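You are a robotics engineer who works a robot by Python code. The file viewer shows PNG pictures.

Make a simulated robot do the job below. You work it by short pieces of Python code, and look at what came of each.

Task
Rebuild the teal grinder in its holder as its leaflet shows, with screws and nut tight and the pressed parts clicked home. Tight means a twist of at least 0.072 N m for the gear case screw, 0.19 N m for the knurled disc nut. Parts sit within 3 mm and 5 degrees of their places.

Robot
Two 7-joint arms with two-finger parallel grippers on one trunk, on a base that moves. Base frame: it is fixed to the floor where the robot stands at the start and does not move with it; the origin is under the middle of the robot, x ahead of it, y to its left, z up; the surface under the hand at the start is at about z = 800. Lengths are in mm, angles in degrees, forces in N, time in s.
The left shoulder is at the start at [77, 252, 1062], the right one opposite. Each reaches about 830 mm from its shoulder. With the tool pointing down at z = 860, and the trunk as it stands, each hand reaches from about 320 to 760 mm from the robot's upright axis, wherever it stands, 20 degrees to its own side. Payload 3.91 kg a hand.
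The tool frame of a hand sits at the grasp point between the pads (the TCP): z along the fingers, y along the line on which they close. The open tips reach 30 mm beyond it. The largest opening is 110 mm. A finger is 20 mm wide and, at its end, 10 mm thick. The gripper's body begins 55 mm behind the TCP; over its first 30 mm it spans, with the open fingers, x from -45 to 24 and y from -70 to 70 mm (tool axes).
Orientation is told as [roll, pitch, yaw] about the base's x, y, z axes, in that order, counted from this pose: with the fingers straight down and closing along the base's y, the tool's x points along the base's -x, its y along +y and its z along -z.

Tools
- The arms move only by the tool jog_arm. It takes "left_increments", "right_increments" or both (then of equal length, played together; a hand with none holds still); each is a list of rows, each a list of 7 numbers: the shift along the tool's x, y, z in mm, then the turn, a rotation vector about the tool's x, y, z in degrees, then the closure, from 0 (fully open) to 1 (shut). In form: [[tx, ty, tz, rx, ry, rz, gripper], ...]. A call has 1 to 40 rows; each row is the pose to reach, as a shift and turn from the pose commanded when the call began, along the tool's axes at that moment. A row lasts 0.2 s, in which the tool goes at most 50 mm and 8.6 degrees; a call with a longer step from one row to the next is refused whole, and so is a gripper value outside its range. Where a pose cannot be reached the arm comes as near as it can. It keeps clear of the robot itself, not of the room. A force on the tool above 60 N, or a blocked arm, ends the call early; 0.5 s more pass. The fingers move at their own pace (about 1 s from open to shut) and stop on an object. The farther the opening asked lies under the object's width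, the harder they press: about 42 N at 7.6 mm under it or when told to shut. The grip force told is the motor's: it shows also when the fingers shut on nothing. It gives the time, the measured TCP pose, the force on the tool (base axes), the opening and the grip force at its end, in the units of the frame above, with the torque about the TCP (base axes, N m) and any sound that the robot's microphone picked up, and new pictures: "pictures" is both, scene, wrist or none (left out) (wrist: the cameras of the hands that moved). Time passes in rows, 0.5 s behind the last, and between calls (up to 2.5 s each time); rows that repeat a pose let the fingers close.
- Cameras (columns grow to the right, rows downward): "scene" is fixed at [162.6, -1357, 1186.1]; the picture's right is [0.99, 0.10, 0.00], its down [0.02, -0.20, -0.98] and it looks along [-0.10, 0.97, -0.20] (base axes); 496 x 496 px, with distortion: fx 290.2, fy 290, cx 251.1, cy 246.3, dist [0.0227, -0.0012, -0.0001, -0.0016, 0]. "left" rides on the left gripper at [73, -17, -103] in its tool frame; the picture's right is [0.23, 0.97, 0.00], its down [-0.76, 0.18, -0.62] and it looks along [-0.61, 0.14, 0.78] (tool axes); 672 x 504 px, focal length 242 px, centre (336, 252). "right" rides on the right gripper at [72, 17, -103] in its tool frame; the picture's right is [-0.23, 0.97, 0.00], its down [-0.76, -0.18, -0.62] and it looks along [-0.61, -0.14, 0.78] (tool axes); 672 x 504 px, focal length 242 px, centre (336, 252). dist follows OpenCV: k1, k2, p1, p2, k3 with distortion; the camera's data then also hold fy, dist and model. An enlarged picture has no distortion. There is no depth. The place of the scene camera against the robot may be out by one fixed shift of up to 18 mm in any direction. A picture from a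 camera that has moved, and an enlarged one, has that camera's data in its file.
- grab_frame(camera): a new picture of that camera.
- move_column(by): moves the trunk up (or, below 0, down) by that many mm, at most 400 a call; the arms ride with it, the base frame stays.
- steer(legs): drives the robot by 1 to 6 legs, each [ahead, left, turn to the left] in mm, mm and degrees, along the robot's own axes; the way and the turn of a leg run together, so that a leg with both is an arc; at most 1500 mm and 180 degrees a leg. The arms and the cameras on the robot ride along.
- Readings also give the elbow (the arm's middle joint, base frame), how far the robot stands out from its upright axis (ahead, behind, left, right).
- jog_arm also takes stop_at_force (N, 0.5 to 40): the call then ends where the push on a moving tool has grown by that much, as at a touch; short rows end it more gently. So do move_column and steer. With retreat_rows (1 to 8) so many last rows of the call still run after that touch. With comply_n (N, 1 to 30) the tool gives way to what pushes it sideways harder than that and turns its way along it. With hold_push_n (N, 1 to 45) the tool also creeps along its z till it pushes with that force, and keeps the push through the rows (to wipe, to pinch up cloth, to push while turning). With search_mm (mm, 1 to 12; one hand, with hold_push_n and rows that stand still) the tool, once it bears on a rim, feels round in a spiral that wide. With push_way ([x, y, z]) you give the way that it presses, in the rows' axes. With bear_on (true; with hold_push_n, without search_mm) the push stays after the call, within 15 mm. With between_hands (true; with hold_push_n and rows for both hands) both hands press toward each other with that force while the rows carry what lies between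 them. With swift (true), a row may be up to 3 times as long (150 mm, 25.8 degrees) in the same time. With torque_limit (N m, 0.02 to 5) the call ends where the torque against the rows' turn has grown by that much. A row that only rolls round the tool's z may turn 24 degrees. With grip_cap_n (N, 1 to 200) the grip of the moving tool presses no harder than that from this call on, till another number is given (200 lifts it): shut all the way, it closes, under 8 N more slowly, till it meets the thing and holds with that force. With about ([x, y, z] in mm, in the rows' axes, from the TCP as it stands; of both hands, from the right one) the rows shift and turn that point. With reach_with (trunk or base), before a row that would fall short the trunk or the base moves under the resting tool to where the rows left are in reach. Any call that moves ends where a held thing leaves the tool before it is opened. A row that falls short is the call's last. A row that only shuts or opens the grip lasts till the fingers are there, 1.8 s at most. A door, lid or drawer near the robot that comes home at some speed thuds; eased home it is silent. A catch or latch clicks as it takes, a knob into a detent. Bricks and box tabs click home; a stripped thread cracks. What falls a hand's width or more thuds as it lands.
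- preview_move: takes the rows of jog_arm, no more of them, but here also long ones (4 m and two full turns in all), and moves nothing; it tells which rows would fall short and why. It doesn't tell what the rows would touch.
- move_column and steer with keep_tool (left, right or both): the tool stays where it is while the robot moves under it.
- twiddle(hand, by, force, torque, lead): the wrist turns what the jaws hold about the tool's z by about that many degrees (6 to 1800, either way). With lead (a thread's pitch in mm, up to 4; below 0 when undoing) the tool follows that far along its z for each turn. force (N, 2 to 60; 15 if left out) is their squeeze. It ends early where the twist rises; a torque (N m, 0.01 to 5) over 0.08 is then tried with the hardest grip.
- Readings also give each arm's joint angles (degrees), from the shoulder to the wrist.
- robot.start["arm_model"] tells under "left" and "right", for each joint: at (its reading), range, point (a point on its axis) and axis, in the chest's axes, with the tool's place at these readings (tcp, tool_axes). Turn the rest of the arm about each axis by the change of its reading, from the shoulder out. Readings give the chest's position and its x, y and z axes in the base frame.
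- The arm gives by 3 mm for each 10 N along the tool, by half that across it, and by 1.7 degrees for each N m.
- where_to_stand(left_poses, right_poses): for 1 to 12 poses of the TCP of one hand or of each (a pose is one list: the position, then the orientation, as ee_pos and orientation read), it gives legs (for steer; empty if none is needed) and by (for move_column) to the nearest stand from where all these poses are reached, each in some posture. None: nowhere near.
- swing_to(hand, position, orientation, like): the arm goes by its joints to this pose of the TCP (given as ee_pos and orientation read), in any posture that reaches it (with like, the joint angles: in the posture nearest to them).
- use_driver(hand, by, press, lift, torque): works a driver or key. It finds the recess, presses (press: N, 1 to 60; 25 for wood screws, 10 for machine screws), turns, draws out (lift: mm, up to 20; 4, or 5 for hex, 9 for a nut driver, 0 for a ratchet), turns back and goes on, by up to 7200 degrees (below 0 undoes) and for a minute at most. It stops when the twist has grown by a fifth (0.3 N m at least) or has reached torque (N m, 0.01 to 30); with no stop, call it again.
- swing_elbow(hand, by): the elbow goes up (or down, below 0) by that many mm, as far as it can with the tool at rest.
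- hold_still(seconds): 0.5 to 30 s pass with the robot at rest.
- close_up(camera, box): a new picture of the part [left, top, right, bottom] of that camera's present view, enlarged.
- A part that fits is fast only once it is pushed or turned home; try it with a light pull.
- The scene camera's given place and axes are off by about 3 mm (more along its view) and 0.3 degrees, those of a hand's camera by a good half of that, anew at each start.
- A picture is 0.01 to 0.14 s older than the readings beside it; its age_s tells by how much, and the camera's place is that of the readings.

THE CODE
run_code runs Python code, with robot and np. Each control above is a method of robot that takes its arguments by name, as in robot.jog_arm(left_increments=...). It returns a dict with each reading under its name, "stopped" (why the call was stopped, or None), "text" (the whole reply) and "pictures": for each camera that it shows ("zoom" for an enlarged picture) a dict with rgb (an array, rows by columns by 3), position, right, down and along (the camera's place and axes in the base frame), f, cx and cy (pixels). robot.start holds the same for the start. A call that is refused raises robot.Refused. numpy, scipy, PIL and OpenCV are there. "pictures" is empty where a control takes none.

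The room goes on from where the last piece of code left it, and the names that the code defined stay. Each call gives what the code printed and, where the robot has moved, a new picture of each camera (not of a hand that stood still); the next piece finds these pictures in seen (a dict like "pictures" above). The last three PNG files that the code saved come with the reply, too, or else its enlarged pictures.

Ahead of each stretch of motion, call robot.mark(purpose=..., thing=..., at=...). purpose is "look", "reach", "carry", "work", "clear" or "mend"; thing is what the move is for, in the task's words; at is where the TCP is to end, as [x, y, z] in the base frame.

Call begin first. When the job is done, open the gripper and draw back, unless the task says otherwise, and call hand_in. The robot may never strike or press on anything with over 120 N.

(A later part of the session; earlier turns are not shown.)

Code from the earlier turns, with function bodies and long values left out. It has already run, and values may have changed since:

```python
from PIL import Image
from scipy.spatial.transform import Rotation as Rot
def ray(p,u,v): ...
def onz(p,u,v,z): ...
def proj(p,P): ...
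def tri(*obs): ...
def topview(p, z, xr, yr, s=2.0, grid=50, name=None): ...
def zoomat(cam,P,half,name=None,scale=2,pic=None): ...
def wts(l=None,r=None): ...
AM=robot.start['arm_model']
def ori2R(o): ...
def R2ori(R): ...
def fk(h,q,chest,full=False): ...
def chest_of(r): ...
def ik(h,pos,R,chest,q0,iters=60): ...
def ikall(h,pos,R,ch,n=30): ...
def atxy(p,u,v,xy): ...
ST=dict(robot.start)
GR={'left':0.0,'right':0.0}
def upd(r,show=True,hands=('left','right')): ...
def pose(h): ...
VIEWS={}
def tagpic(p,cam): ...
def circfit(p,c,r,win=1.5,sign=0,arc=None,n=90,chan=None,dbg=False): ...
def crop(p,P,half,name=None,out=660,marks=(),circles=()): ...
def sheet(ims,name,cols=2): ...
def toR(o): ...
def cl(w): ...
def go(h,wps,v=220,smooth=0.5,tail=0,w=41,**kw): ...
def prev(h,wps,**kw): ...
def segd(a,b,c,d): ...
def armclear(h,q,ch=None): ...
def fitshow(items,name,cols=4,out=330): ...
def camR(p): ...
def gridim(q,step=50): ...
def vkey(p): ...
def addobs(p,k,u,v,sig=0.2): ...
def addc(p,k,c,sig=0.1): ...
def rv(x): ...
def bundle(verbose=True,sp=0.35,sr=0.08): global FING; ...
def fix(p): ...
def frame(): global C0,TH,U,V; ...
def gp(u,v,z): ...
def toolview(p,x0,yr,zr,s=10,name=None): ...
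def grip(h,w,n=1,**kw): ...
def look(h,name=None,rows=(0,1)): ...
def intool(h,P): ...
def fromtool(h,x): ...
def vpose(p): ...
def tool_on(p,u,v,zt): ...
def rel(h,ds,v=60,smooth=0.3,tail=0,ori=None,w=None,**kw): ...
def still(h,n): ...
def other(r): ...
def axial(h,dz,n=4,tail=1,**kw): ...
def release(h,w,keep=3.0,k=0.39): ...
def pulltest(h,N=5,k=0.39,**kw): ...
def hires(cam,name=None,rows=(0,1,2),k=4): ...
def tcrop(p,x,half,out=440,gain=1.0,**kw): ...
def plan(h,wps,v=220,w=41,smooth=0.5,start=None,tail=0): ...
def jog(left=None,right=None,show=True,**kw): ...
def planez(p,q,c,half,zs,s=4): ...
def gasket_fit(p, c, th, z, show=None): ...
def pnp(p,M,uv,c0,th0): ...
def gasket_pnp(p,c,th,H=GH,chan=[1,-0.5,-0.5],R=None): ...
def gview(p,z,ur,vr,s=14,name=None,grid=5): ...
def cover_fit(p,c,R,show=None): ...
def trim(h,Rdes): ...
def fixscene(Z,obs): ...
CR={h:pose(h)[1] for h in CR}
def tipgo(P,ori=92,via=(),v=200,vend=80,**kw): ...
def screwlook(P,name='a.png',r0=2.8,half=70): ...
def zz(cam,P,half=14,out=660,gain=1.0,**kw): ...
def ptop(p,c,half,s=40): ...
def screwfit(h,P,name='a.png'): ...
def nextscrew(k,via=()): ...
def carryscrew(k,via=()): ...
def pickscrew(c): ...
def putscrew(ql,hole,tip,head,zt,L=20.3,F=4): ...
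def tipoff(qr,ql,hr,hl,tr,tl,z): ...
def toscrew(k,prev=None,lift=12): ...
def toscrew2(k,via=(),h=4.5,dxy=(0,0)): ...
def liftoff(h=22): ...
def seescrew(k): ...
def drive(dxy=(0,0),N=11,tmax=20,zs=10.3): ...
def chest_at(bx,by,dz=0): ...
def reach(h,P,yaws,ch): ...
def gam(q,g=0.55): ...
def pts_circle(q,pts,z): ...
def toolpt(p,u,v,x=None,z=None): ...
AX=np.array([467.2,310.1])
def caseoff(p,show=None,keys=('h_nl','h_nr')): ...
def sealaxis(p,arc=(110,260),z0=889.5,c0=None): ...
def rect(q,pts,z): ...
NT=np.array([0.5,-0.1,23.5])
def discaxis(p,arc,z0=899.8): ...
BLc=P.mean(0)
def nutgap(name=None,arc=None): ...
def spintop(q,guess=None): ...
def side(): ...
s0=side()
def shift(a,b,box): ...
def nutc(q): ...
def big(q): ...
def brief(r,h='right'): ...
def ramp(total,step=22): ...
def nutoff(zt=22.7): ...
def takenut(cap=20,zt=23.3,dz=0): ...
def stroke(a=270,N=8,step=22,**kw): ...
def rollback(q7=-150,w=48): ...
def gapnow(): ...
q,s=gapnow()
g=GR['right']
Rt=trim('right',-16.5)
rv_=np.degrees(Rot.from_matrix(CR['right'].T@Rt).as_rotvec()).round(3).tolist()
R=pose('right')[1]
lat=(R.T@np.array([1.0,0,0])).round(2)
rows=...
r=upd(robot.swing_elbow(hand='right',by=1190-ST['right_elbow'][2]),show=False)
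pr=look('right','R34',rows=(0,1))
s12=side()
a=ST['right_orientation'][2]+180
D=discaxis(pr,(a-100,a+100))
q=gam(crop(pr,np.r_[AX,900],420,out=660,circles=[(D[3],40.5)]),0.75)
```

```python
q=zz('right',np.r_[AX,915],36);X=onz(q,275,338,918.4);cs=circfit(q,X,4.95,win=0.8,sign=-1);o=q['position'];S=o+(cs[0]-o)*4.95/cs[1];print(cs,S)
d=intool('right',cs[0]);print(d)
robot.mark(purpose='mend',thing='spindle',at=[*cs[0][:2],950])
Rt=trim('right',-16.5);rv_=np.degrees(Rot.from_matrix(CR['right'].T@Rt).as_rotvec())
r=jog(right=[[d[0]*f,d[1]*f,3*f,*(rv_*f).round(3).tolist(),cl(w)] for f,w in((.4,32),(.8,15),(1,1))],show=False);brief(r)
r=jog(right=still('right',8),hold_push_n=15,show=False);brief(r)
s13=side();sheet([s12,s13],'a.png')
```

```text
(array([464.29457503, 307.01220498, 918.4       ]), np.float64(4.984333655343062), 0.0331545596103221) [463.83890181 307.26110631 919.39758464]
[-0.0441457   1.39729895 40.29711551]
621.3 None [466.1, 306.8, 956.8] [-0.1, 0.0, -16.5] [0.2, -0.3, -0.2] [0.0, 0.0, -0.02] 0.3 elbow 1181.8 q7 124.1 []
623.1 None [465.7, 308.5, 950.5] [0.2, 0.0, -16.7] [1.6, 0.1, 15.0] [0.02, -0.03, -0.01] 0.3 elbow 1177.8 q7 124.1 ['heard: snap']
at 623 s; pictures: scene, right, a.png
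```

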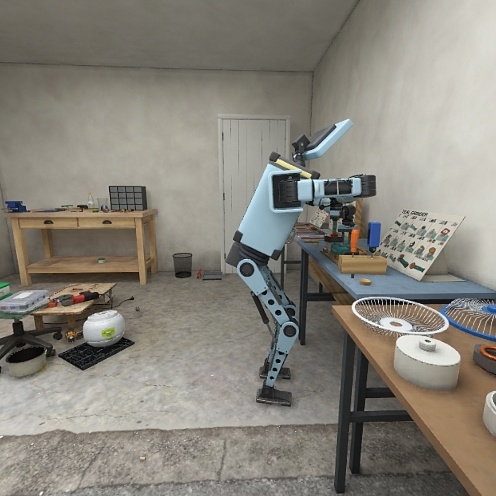

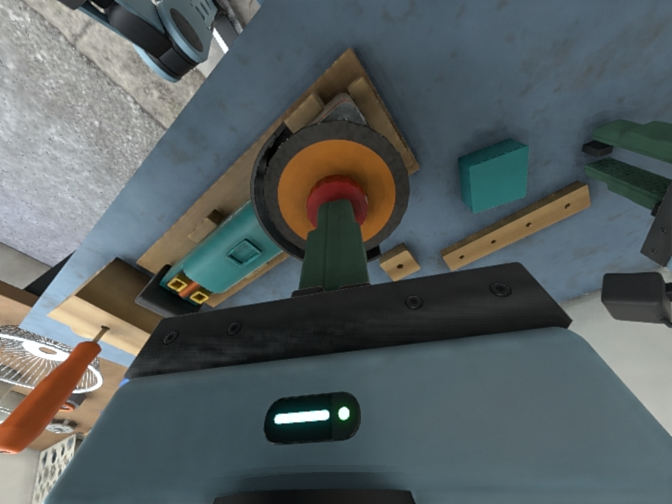

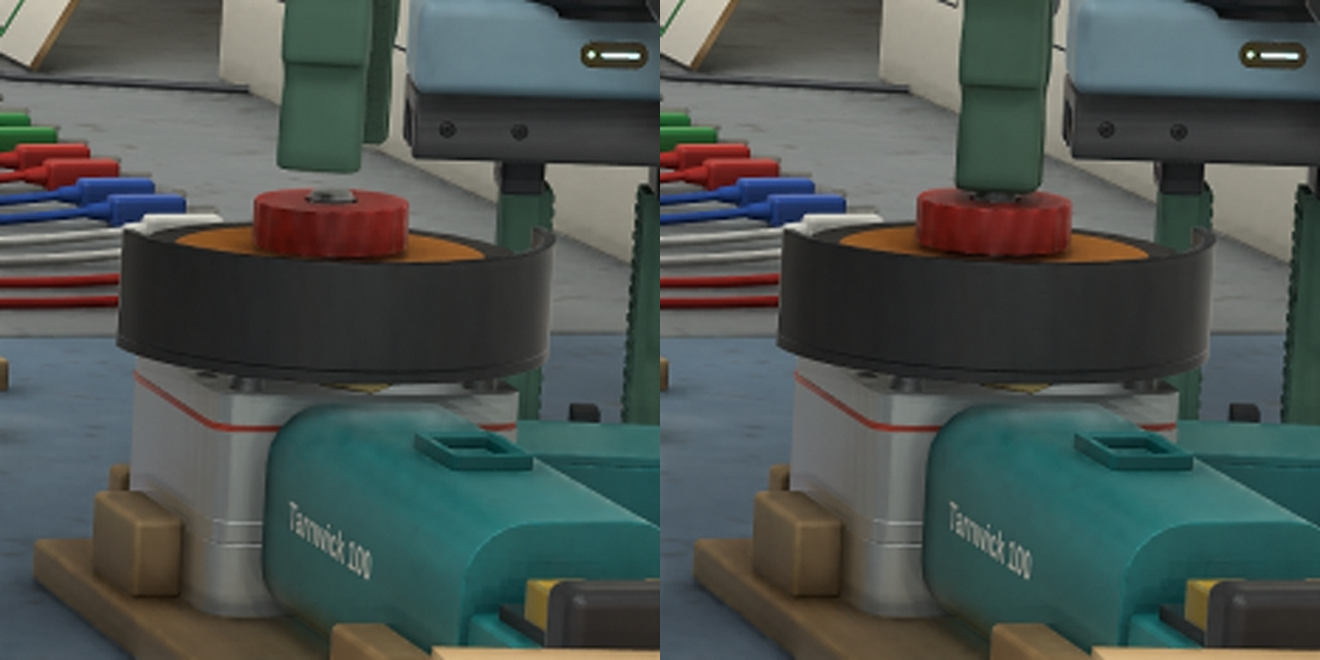

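```python
robot.mark(purpose='mend',thing='bearing',at=[466,308.5,932])
r=jog(right=[[0,0,z,0,0,0,cl(w)] for z,w in((-5,0.5),(-9,4),(-9,50))],show=False);brief(r)
q=zz('right',np.r_[pose('right')[0][:2],915],40);cs=circfit(q,np.r_[465.8,308,919],4.95,win=1.8,sign=-1);d=intool('right',cs[0]);print(cs,d)
assert abs(cs[1]-4.95)<0.2 and np.abs(d[:2]).max()<3
r=jog(right=[[d[0]*f,d[1]*f,z,0,0,0,cl(50)] for f,z in((.6,3),(1,9),(1,15),(1,18))],show=False);brief(r)
r=jog(right=still('right',8),hold_push_n=16,show=False);brief(r)
s14=side();sheet([q,s14],'a.png')
```

```text
624.2 None [467.4, 308.5, 953.9] [0.2, 0.0, -16.7] [-0.7, -0.3, 0.3] [0.02, -0.01, -0.01] 50.4 elbow 1180.0 q7 124.2 []
(array([466.93671969, 309.1269688 , 919.        ]), np.float64(4.947525528472871), 0.028687810568298444) [ 0.62390639  0.34556977 34.90141889]
625.3 None [466.9, 307.1, 936.7] [0.1, 0.0, -16.7] [-0.3, -0.9, -0.5] [-0.02, 0.01, 0.0] 50.4 elbow 1172.4 q7 124.4 []
627.2 None [466.0, 308.2, 933.4] [0.1, 0.0, -16.7] [-0.5, -1.4, 14.7] [-0.14, 0.0, 0.0] 50.4 elbow 1167.5 q7 124.3 ['heard: snap']
at 627 s; pictures: scene, right, a.png
```

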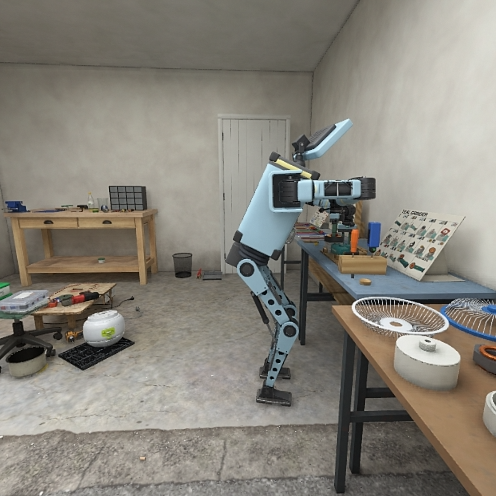

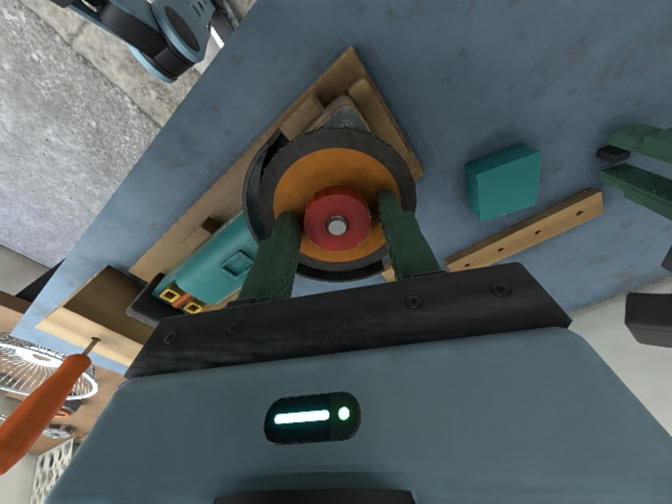

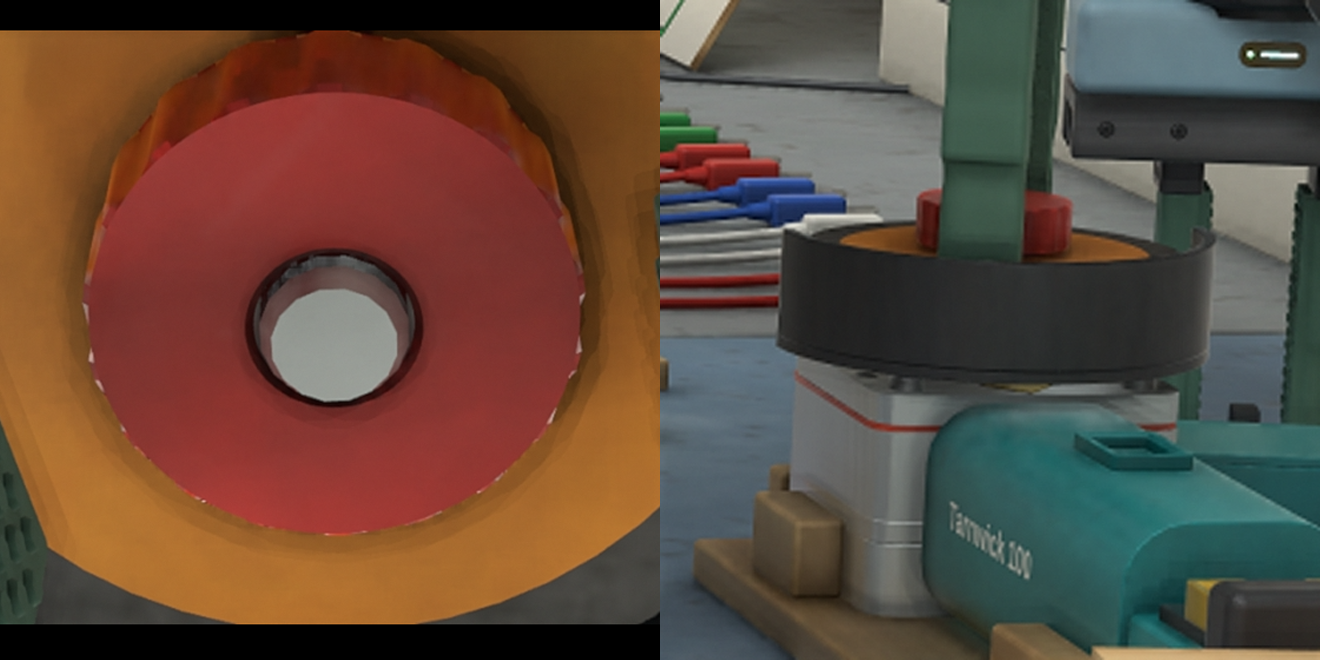

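```python
print(AM['right']['range'])
def dshape(v):
    return crop(v,[490,-50,950],330,out=440)
zs=robot.close_up(camera='scene',box=[315,185,405,290])['pictures']['zoom'];Image.fromarray(zs['rgb']).save('a.png')
for k in('R23','R25','R34'):
    v=VIEWS[k];print(k,proj(v,np.array([490,-50,994.])).round(),proj(v,np.array([490,-50,869.])).round())
o,rr_,q=nutoff(16.5);print(o,rr_)
```

```text
[[-66.0, 170.0], [-23.0, 147.0], [-147.0, 147.0], [2.0, 144.0], [-164.0, 164.0], [-115.0, 115.0], [-172.0, 172.0]]
R23 [-176.  136.] [580. 188.]
R25 [-15763.   -240.] [-1536.   157.]
R34 [  74. 1751.] [ 462. 1294.]
[ 0.85321741  0.13318549 16.50023245] 19.3687182594214
at 627 s; pictures: a.png
```

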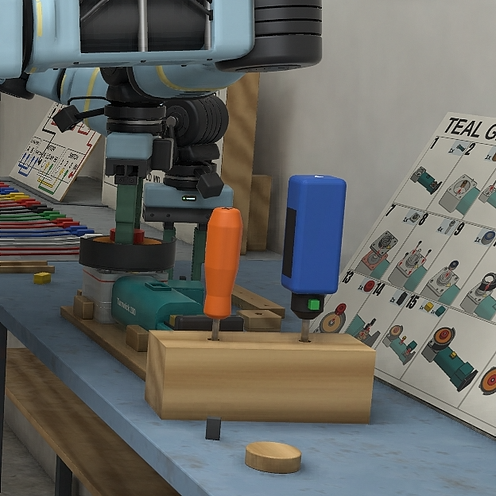

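```python
robot.mark(purpose='work',thing='knurled disc nut',at=[466.5,308.5,937])
a=-150-ST['right_joint angles'][6];g=cl(49)
rows=[[0,0,z,0,0,0,g] for z in(-4,-8.5)]+[[0,0,-9.5,0,0,x,g] for x in ramp(a,23)]
r=jog(right=rows,show=False);brief(r)
def spoff(zt):
    q=zz('right',fromtool('right',[0,0,zt+2]),44,gain=1.2)
    cs=circfit(q,fromtool('right',[0,0,zt]),4.95,win=1.8,sign=-1);o=q['position'];S=o+(cs[0]-o)*4.95/cs[1]
    yaw=ST['right_orientation'][2];cn=circfit(q,fromtool('right',[0,0,zt+2.4]),19.65,win=2.5,chan=(-1,2,0),arc=(yaw-75,yaw+75));N=o+(cn[0]-o)*19.65/cn[1]
    print(' spindle',intool('right',cs[0]).round(2),round(cs[1],3),intool('right',S).round(2),'nut',intool('right',cn[0]).round(2),round(cn[1],2),intool('right',N).round(2));return q
q=spoff(19.8);s=side();sheet([q,s],'a.png')
```

```text
630.8 None [465.5, 307.5, 935.8] [0.2, 0.0, -101.9] [0.8, 0.4, -0.5] [0.02, -0.02, -0.01] 49.0 elbow 1166.1 q7 -150.1 []
 spindle [-0.75 -0.67 19.8 ] 5.045 [ 0.68 -0.34 17.47] nut [-0.33 -0.61 22.2 ] 20.02 [ 1.07 -0.29 19.85]
at 631 s; pictures: scene, right, a.png
```

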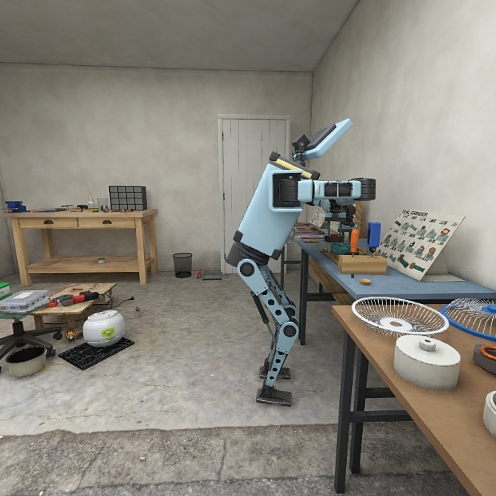

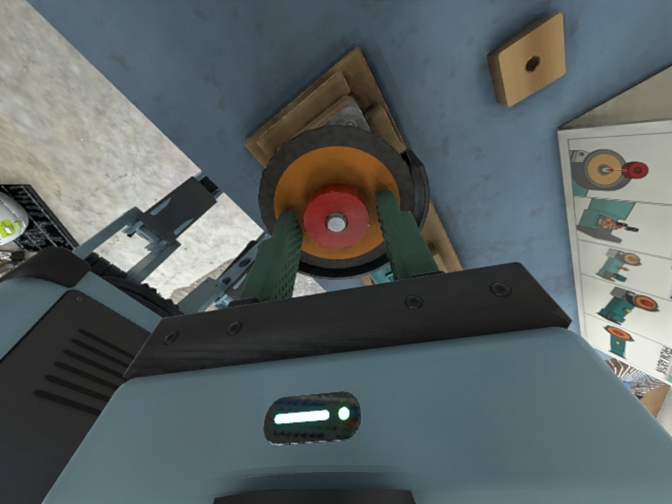

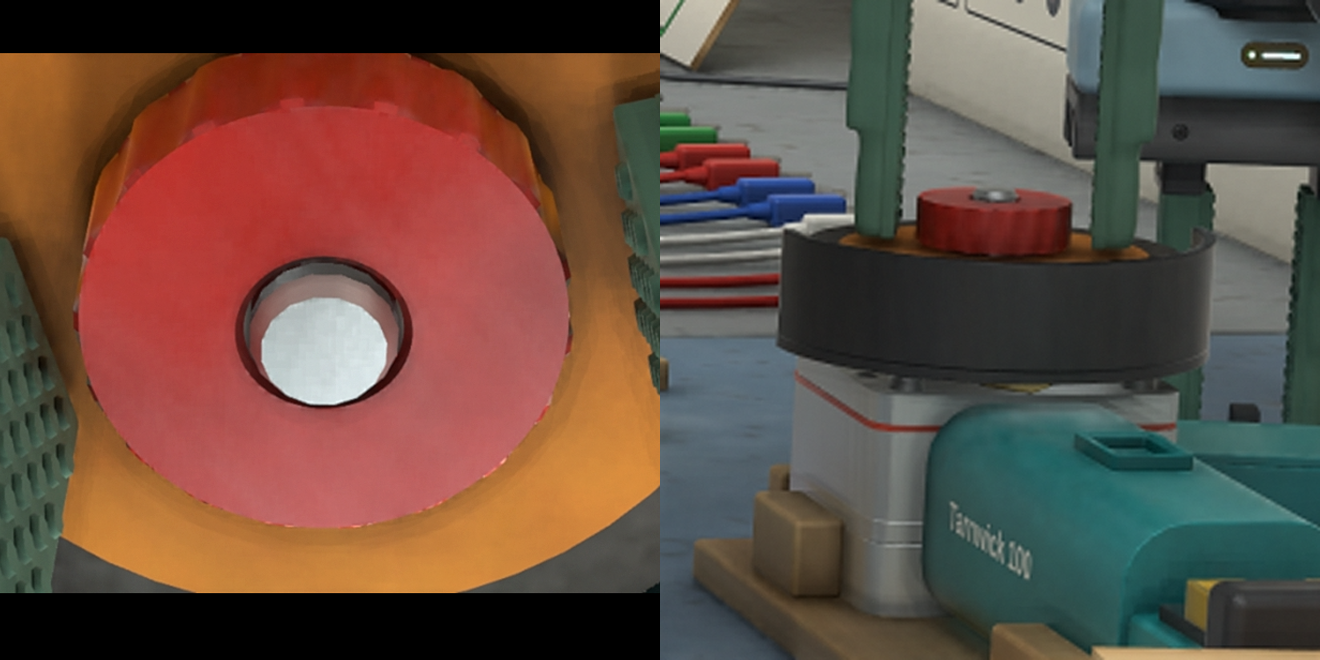

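```python
r=jog(right=[[0.85,-0.32,-2,0,0,0,cl(44)],[0.85,-0.32,-2,0,0,0,cl(28)]],grip_cap_n=20,show=False);brief(r)
g=GR['right'];an=ramp(285,11)
r=jog(right=[[0,0,round(min(0.6,a/30)+a*1.5/360,3),0,0,a,g] for a in an],torque_limit=0.14,show=False);brief(r)
s=side();q=spoff(20.5);sheet([q,s],'a.png')
```

```text
631.7 None [466.0, 308.0, 939.7] [0.1, 0.0, -102.3] [0.3, -0.9, -0.9] [0.0, 0.04, -0.04] 38.9 elbow 1164.6 q7 -149.9 []
634.6 stopped in row 13 (right hand): the torque grew by the amount asked; the commanded pose is now the measured one [465.8, 309.4, 937.6] [0.1, 0.1, 151.5] [-0.5, 0.7, -0.5] [0.03, 0.0, -0.21] 38.5 elbow 1167.3 q7 -43.5 []
 spindle [-0.04 -0.2  20.5 ] 5.0 [ 0.71 -0.03 19.25] nut [ 0.73 -0.12 22.9 ] 19.87 [ 1.56  0.07 21.49]
at 635 s; pictures: scene, right, a.png
```

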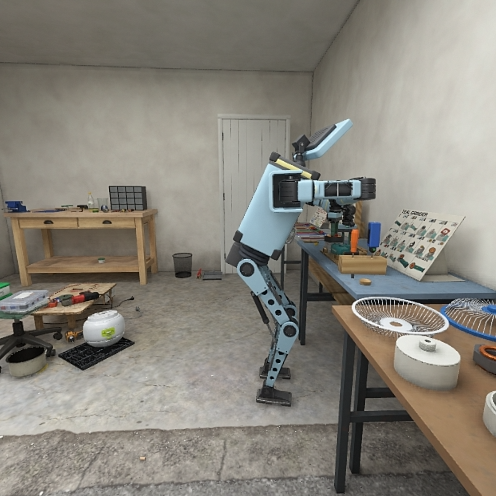

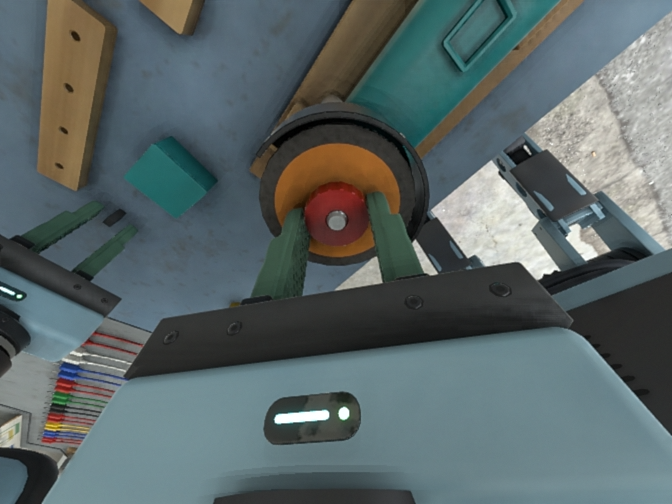

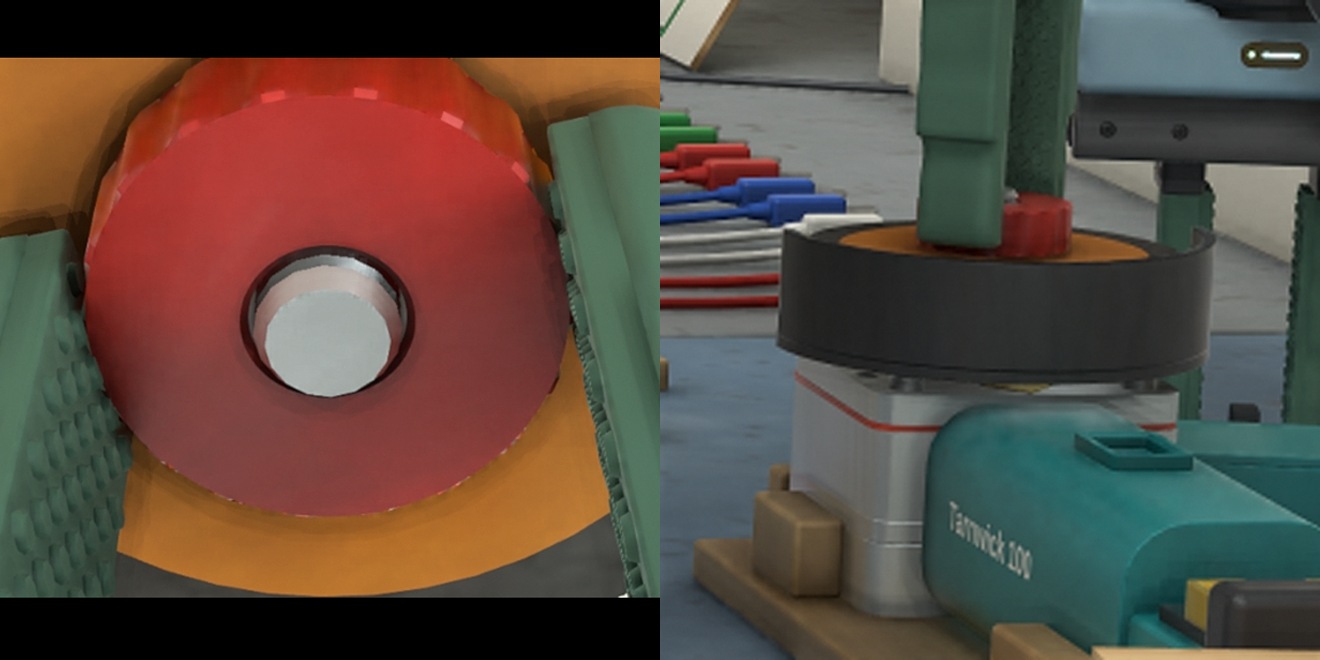

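```python
g=GR['right'];tot=0
for i in range(10):
    a=2.0 if i==0 else 3.0
    r=jog(right=[[0,0,0,0,0,a*f,g] for f in(.5,1,1,1)],show=False);tot+=a;brief(r)
    if r['right_torque'][2]>0.27 or 'heard' in r['text'] or r['stopped']: break
print(tot);q=spoff(20.5);sheet([q,side()],'a.png')
```

```text
635.4 None [465.7, 309.5, 937.6] [0.0, 0.2, 150.4] [0.0, 0.1, -0.2] [0.03, 0.01, 0.2] 38.5 elbow 1167.3 q7 -42.4 []
636.3 None [465.7, 309.5, 937.6] [0.0, 0.4, 147.5] [0.8, 1.1, 0.2] [0.0, -0.01, 0.25] 38.5 elbow 1167.3 q7 -39.4 []
637.2 None [465.7, 309.6, 937.6] [0.0, 0.3, 144.8] [1.1, -0.4, 0.5] [0.02, 0.02, 0.25] 38.5 elbow 1164.0 q7 -36.6 []
638.1 None [466.2, 309.5, 937.6] [0.1, 0.2, 141.5] [-2.0, -0.7, -0.2] [-0.02, 0.0, 0.29] 38.5 elbow 1164.0 q7 -33.7 []
11.0
 spindle [-0.39 -0.17 20.5 ] 5.009 [ 0.5   0.03 19.03] nut [ 0.22 -0.   22.9 ] 19.66 [ 0.26  0.   22.84]
at 638 s; pictures: scene, right, a.png
```

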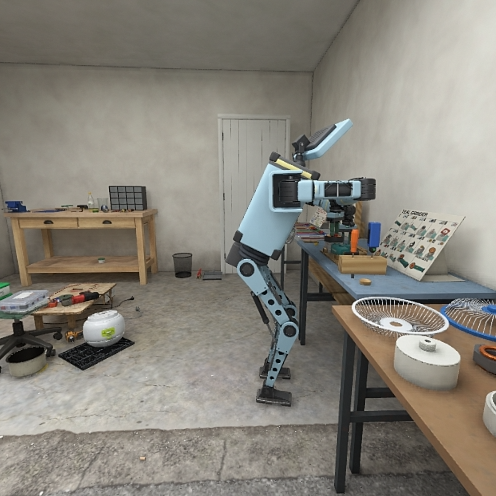

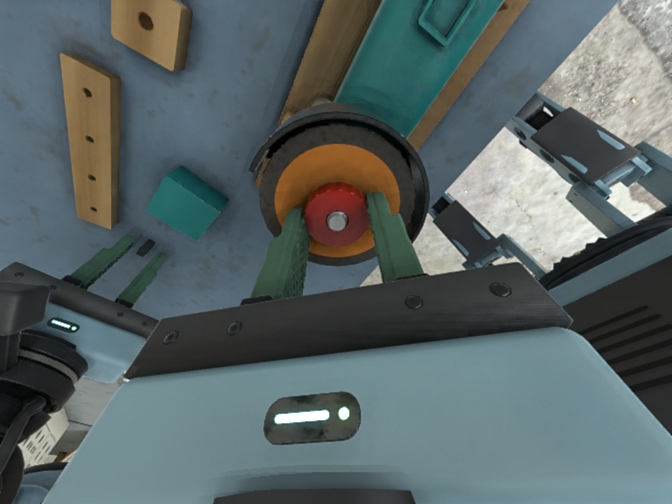

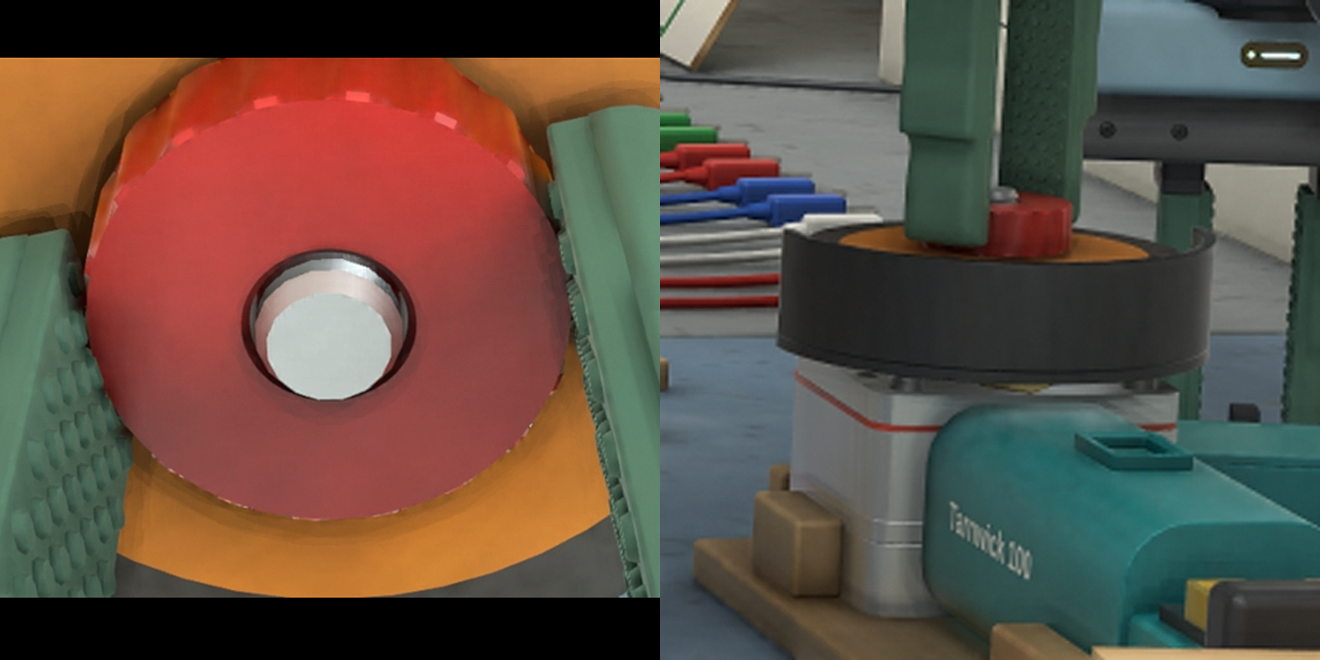

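```python
r=jog(right=[[0,0,0,0,0,4*f,g] for f in(.35,.7,1,1,1)],show=False);brief(r)
robot.mark(purpose='clear',thing='knurled disc nut',at=[466,300,985])
r=jog(right=[[0,0,0,0,0,0,cl(50)]],left=[[0,0,0,0,0,0,GR['left']]],show=False,grip_cap_n=200);brief(r)
X=np.array([470,-141,810.]);ims=[];ks=[]
for k,v in VIEWS.items():
    u=proj(v,X);H,W=v['rgb'].shape[:2];dep=(X-v['position'])@v['along']
    if dep>0 and 20<u[0]<W-20 and 20<u[1]<H*0.5: print(k,u.round(),v['position'].round(),round(dep));ks.append(k)
for k in ks[:6]:
    v=VIEWS[k];dep=(X-v['position'])@v['along'];q=gam(crop(v,X,26*968/dep,out=440),0.5);gridim(q,55);ims.append(q)
bqR=ims;sheet(ims,'a.png',cols=3)
```

```text
639.2 None [466.2, 309.4, 937.5] [0.1, 0.1, 137.7] [0.4, 0.0, -0.2] [0.02, -0.01, 0.3] 38.2 elbow 1163.2 q7 -29.7 []
639.8 None [466.3, 309.3, 937.5] [0.1, 0.2, 137.1] [0.7, 0.4, 0.0] [-0.02, 0.0, 0.0] 50.3 elbow 1163.2 q7 -29.3 []
R1 [341. 533.] [ 472.  237. 1196.] 355
R11 [1630.   57.] [ 556. -121. 1176.] 263
R12 [1629.   58.] [ 556. -121. 1178.] 264
R14 [1750.   22.] [ 557. -120. 1087.] 196
R15 [1641.   85.] [ 559. -120. 1187.] 274
at 640 s; pictures: scene, right, a.png
```

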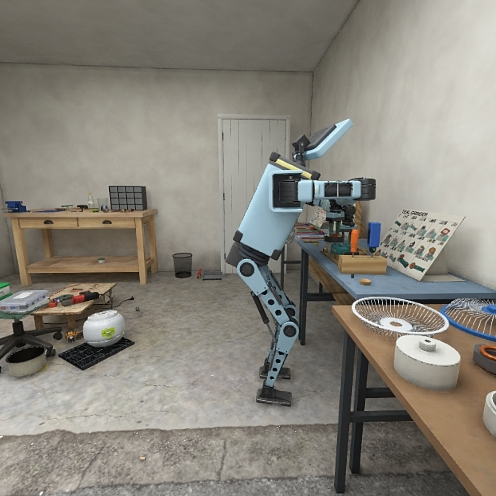

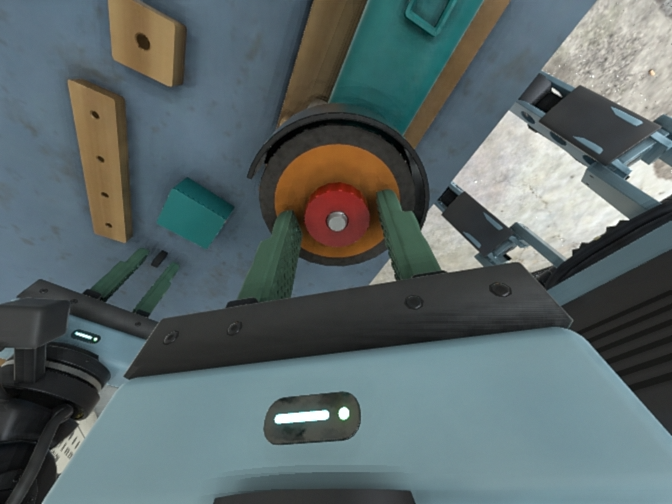

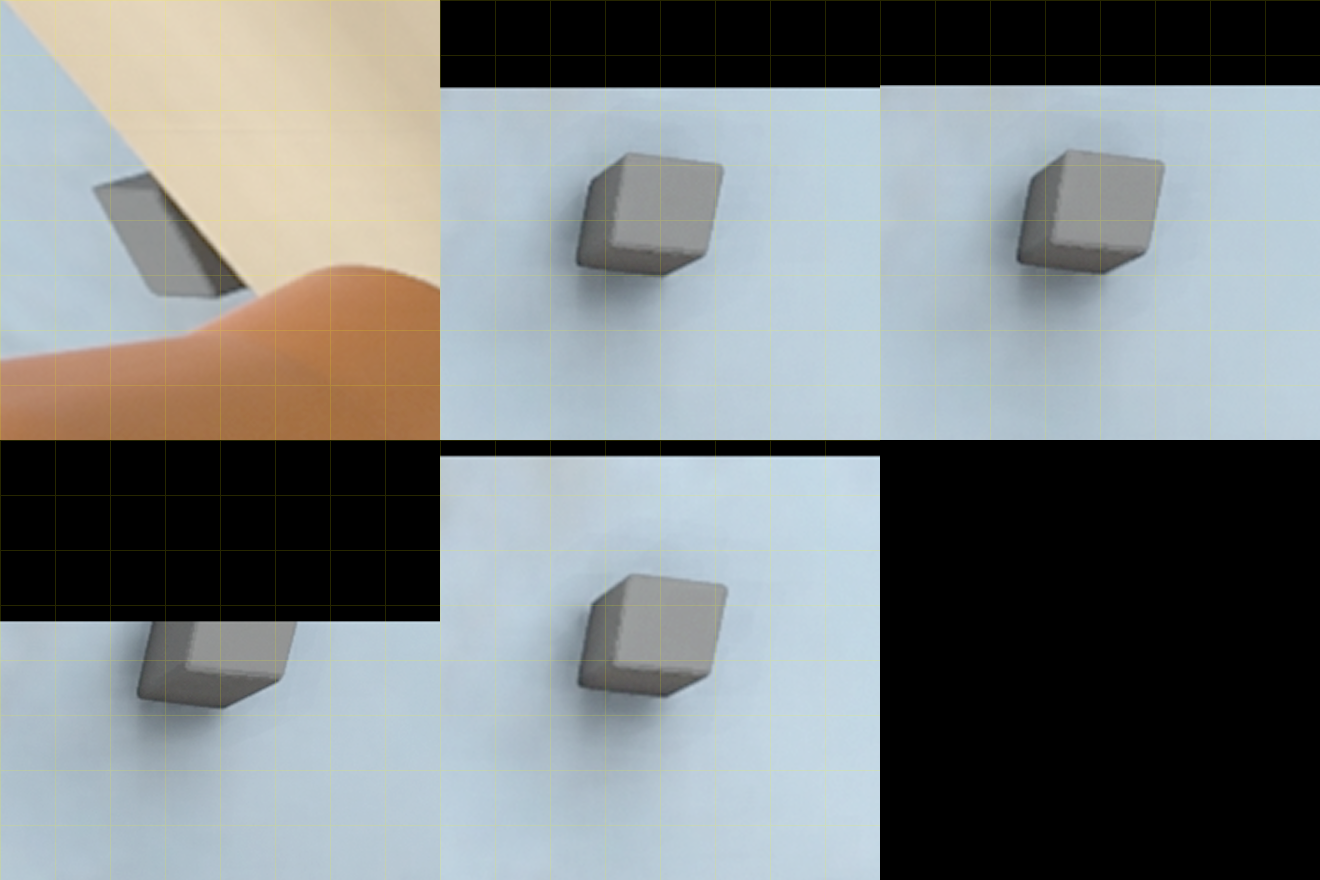

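```python
rect(bqR[1],[(186,152),(285,164),(267,253),(171,246)],818.8);rect(bqR[4],[(190,133),(289,145),(271,235),(173,227)],818.8)
q2=gam(zz('left',np.r_[BLc,815],34),0.6);gridim(q2,110)
pr=look('right','R35',rows=(0,1));q=gam(crop(pr,np.r_[AX,900],440,out=660),0.75);sheet([q2,q],'a.png')
print(pose('left')[0])
ch=chest_of(ST);qq=np.array(ST['right_joint angles'])
for P,y in(([470,-141,1080],90),([470,-150,950],90),([470,-141,843],90),([470,-141,843],0),([499,90,892],98),([499,90,892],8),([487,88,960],8)):
    q_,e,m,el=ik('right',np.array(P,float),toR(y),ch,qq,iters=40);print(P,y,round(e,1),round(m),q_.round(),armclear('right',q_))
```

```text
centre [ 471.23 -141.68] side01 11.41 at 164.9 side03 7.54 at 75.0
centre [ 470.85 -143.21] side01 11.49 at 164.6 side03 7.64 at 74.7
[583.  532.7 842. ]
[470, -141, 1080] 90 0.0 9 [ 124.   79.  -76.  135.  108. -105.  -32.] ([237, 240], array([ 292., -377., 1182.]), array([ 470., -141., 1270.]))
[470, -150, 950] 90 0.0 5 [103.  84. -82. 139.  86. -89. -35.] ([159, 137], array([ 268., -383., 1150.]), array([ 470., -150., 1140.]))
[470, -141, 843] 90 0.0 10 [ 86.  79. -87. 134.  69. -76. -32.] ([141, 93], array([ 288., -376., 1116.]), array([ 470., -141., 1033.]))
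[470, -141, 843] 0 0.0 10 [ 86.  79. -87. 134.  69. -76.  58.] ([141, 93], array([ 288., -376., 1115.]), array([ 470., -141., 1033.]))
[499, 90, 892] 98 0.0 17 [109.  34. -99. 127.  79. -83.  -3.] ([107, 106], array([ 494., -216., 1124.]), array([ 499.,   90., 1082.]))
[499, 90, 892] 8 0.0 17 [108.  34. -99. 127.  78. -84.  87.] ([107, 106], array([ 494., -216., 1123.]), array([ 499.,   90., 1082.]))
[487, 88, 960] 8 0.0 12 [119.  34. -96. 132.  90. -85.  89.] ([161, 168], array([ 494., -219., 1177.]), array([ 487.,   88., 1150.]))
at 640 s; pictures: a.png
```

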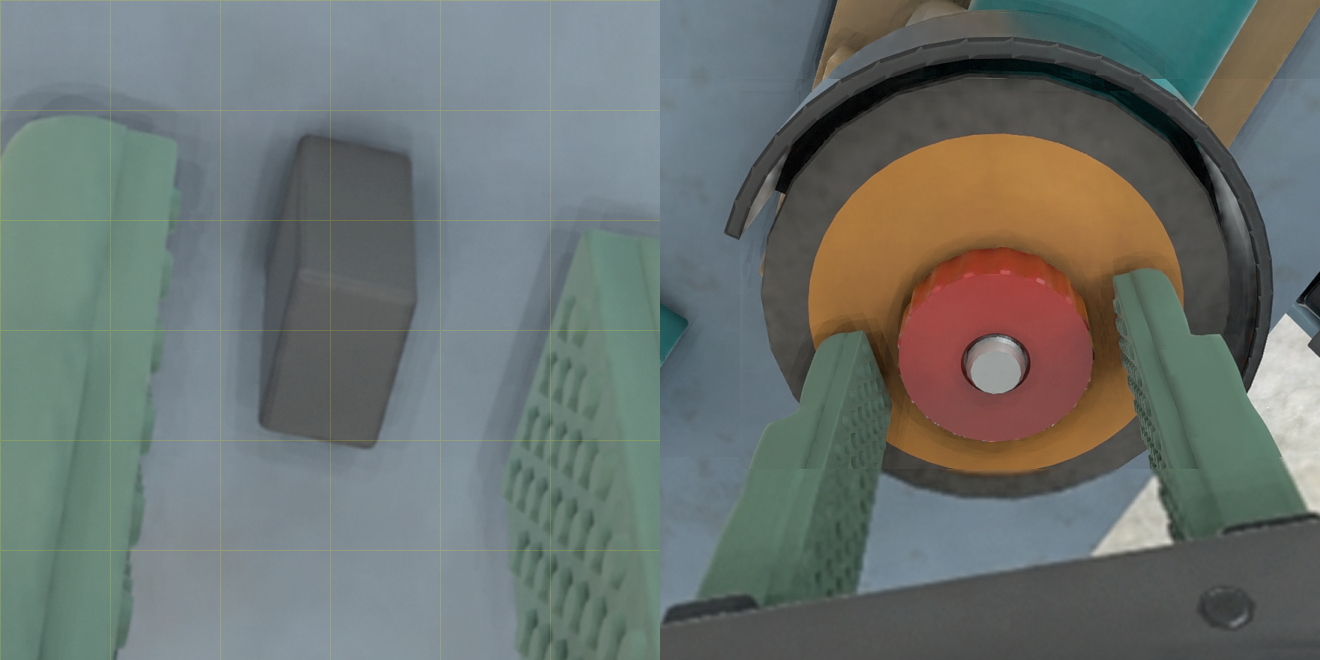

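```python
P=rect(q2,[(303,268),(416,293),(377,449),(259,427)],818.8);o=intool('left',np.r_[P.mean(0),818.8]);print(o)
robot.mark(purpose='reach',thing='brush',at=(pose('left')[0]).tolist())
r=jog(left=[[o[0],o[1],-0.3,0,0,-0.5,cl(16)],[o[0],o[1],-0.3,0,0,-0.5,cl(0)]],grip_cap_n=20,show=False);brief(r,'left')
q2=gam(zz('left',fromtool('left',[0,0,27]),26),0.6);gridim(q2,110);sheet([q2],'a.png',cols=1)
BR=np.array([471,-142.3]);HN=gp(222.5,-14,858)+[-0.5,-1,0];HF=gp(222.5,14,858)+[-0.5,-1,0];print(HN,HF)
p=pose('right')[0]
wr=[(p+[0,0,30],None,None,110),(p+[3,-20,65],None,44),([490,60,1075],100,30),([474,-90,1080],82,28),([469,-150,1030],74.8,28),([*BR,905],74.8,28),([*BR,872],74.8,28,90)]
rr=plan('right',wr,v=230,smooth=0.4)
p=pose('left')[0]
wl=[(p+[0,0,40],None,None,110),([575,440,960],86),([545,250,975],94),([*HN[:2],935],98.4,None,150),([*HN[:2],910],98.4,None,60)]
ll=still('left',2)+plan('left',wl,v=200,smooth=0.5)
n=max(len(rr),len(ll));print(len(rr),len(ll));print(robot.preview_move(left_increments=ll+[ll[-1]]*(n-len(ll)),right_increments=rr+[rr[-1]]*(n-len(rr)))['text'])
pl_,Rl=pose('left')[0],CR['left'];pr_,Rr=pose('right')[0],CR['right']
for i in range(0,n,2):
    a=pl_+Rl@np.array(ll[min(i,len(ll)-1)][:3]);b=pr_+Rr@np.array(rr[min(i,len(rr)-1)][:3]);print(i,a.round(),b.round(),round(np.linalg.norm((a-b)[:2])))
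```

```text
centre [583.92 531.93] side01 7.43 at 173.6 side03 11.68 at 83.8
[ 0.78974327 -0.95507359 23.19788515]
641.1 None [584.2, 531.7, 843.1] [-0.1, -0.3, 84.0] [-0.6, -0.5, 0.3] [0.04, 0.0, -0.01] 6.8 elbow 1101.0 q7 -47.6 []
[484.7871189  86.261544  858.       ] [512.48283508  90.37825452 858.        ]
20 23
every row is in reach
0 [584. 532. 843.] [466. 309. 943.] 252
2 [584. 532. 847.] [468. 294. 987.] 264
4 [583. 524. 881.] [ 475.  222. 1024.] 321
6 [579. 478. 928.] [ 483.  139. 1050.] 352
8 [571. 413. 961.] [ 488.   56. 1073.] 366
10 [559. 338. 968.] [ 480.  -30. 1078.] 376
12 [546. 265. 972.] [ 472. -110. 1062.] 382
14 [529. 206. 964.] [ 470. -147.  994.] 359
16 [510. 154. 951.] [ 471. -143.  914.] 299
18 [491. 104. 938.] [ 471. -142.  876.] 247
20 [485.  86. 919.] [ 471. -142.  872.] 229
22 [485.  86. 910.] [ 471. -142.  872.] 229
at 641 s; pictures: scene, left, a.png
```

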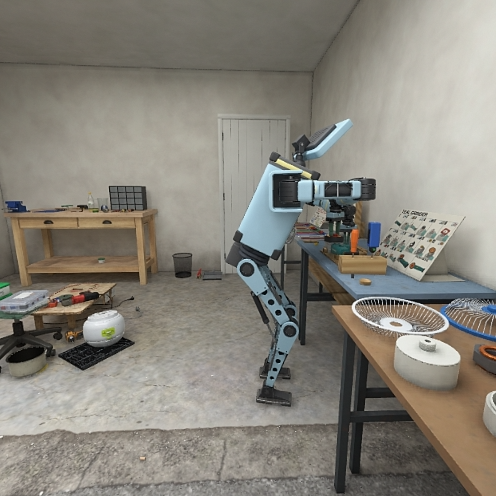

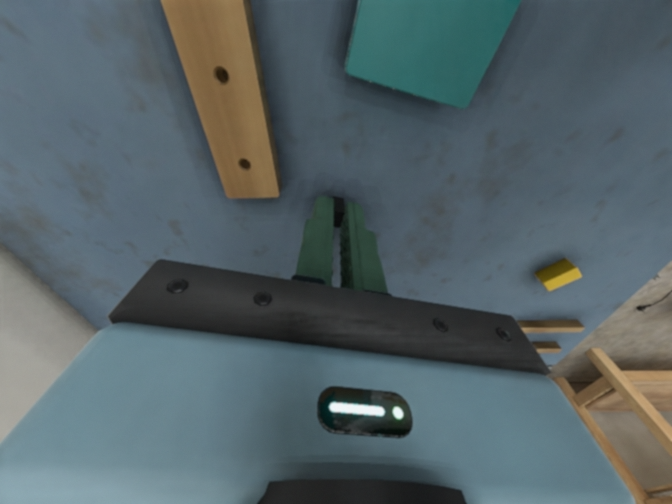

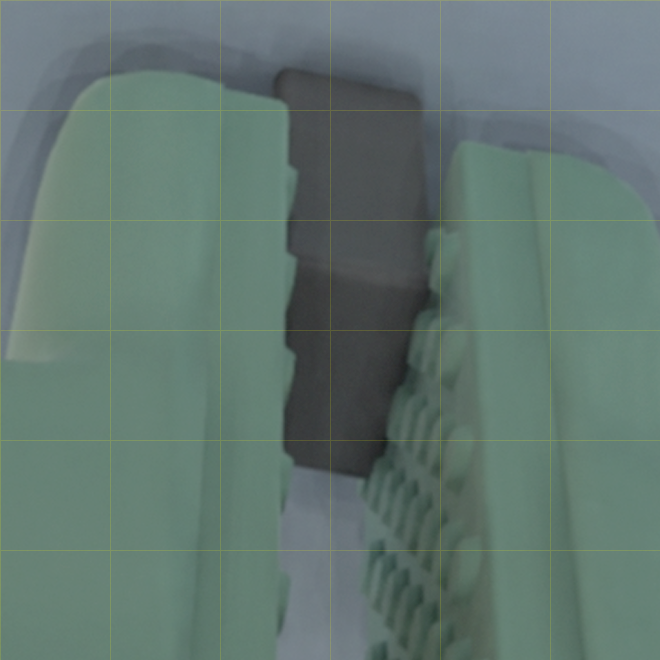

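```python
for zt in(23.5,24.2):print(zt,'bottom front',toolpt(q2,277,68,z=zt+20),toolpt(q2,422,94,z=zt+20),'top front',toolpt(q2,300,262,z=zt),toolpt(q2,428,287,z=zt),'top back',toolpt(q2,295,465,z=zt),toolpt(q2,365,478,z=zt))
robot.mark(purpose='carry',thing='brush',at=[*HN[:2],910])
r=jog(left=ll,right=rr,show=False);brief(r,'left');brief(r)
ql=gam(zz('left',HN+[0,0,4],34),0.7);gridim(ql,110);qr=gam(zz('right',np.r_[BR,815],30),0.6);gridim(qr,110)
pl=look('left','L52',rows=(0,1));im=gview(pl,858,(195,250),(-28,27),s=12)
sheet([ql,qr,im,side()],'a.png')
```

```text
23.5 bottom front [ 5.2 -4.  43.5] [ 5.5  3.7 43.5] top front [ 5.2 -2.7 23.5] [ 5.3  3.5 23.5] top back [-5.8 -0.4 23.5] [-5.8  3.1 23.5]
24.2 bottom front [ 4.9 -4.  44.2] [ 5.2  3.8 44.2] top front [ 4.9 -2.6 24.2] [ 4.9  3.6 24.2] top back [-6.3 -0.3 24.2] [-6.2  3.2 24.2]
646.0 None [483.8, 85.9, 910.0] [0.1, 0.0, 98.3] [0.8, 0.4, 0.4] [0.02, -0.01, 0.0] 6.8 elbow 1091.7 q7 20.9 []
646.0 None [474.9, -142.4, 872.3] [-0.3, 0.2, 75.4] [0.4, -0.1, 0.4] [-0.02, -0.01, -0.01] 27.8 elbow 1141.5 q7 -17.4 []
at 646 s; pictures: scene, right, left, a.png
```

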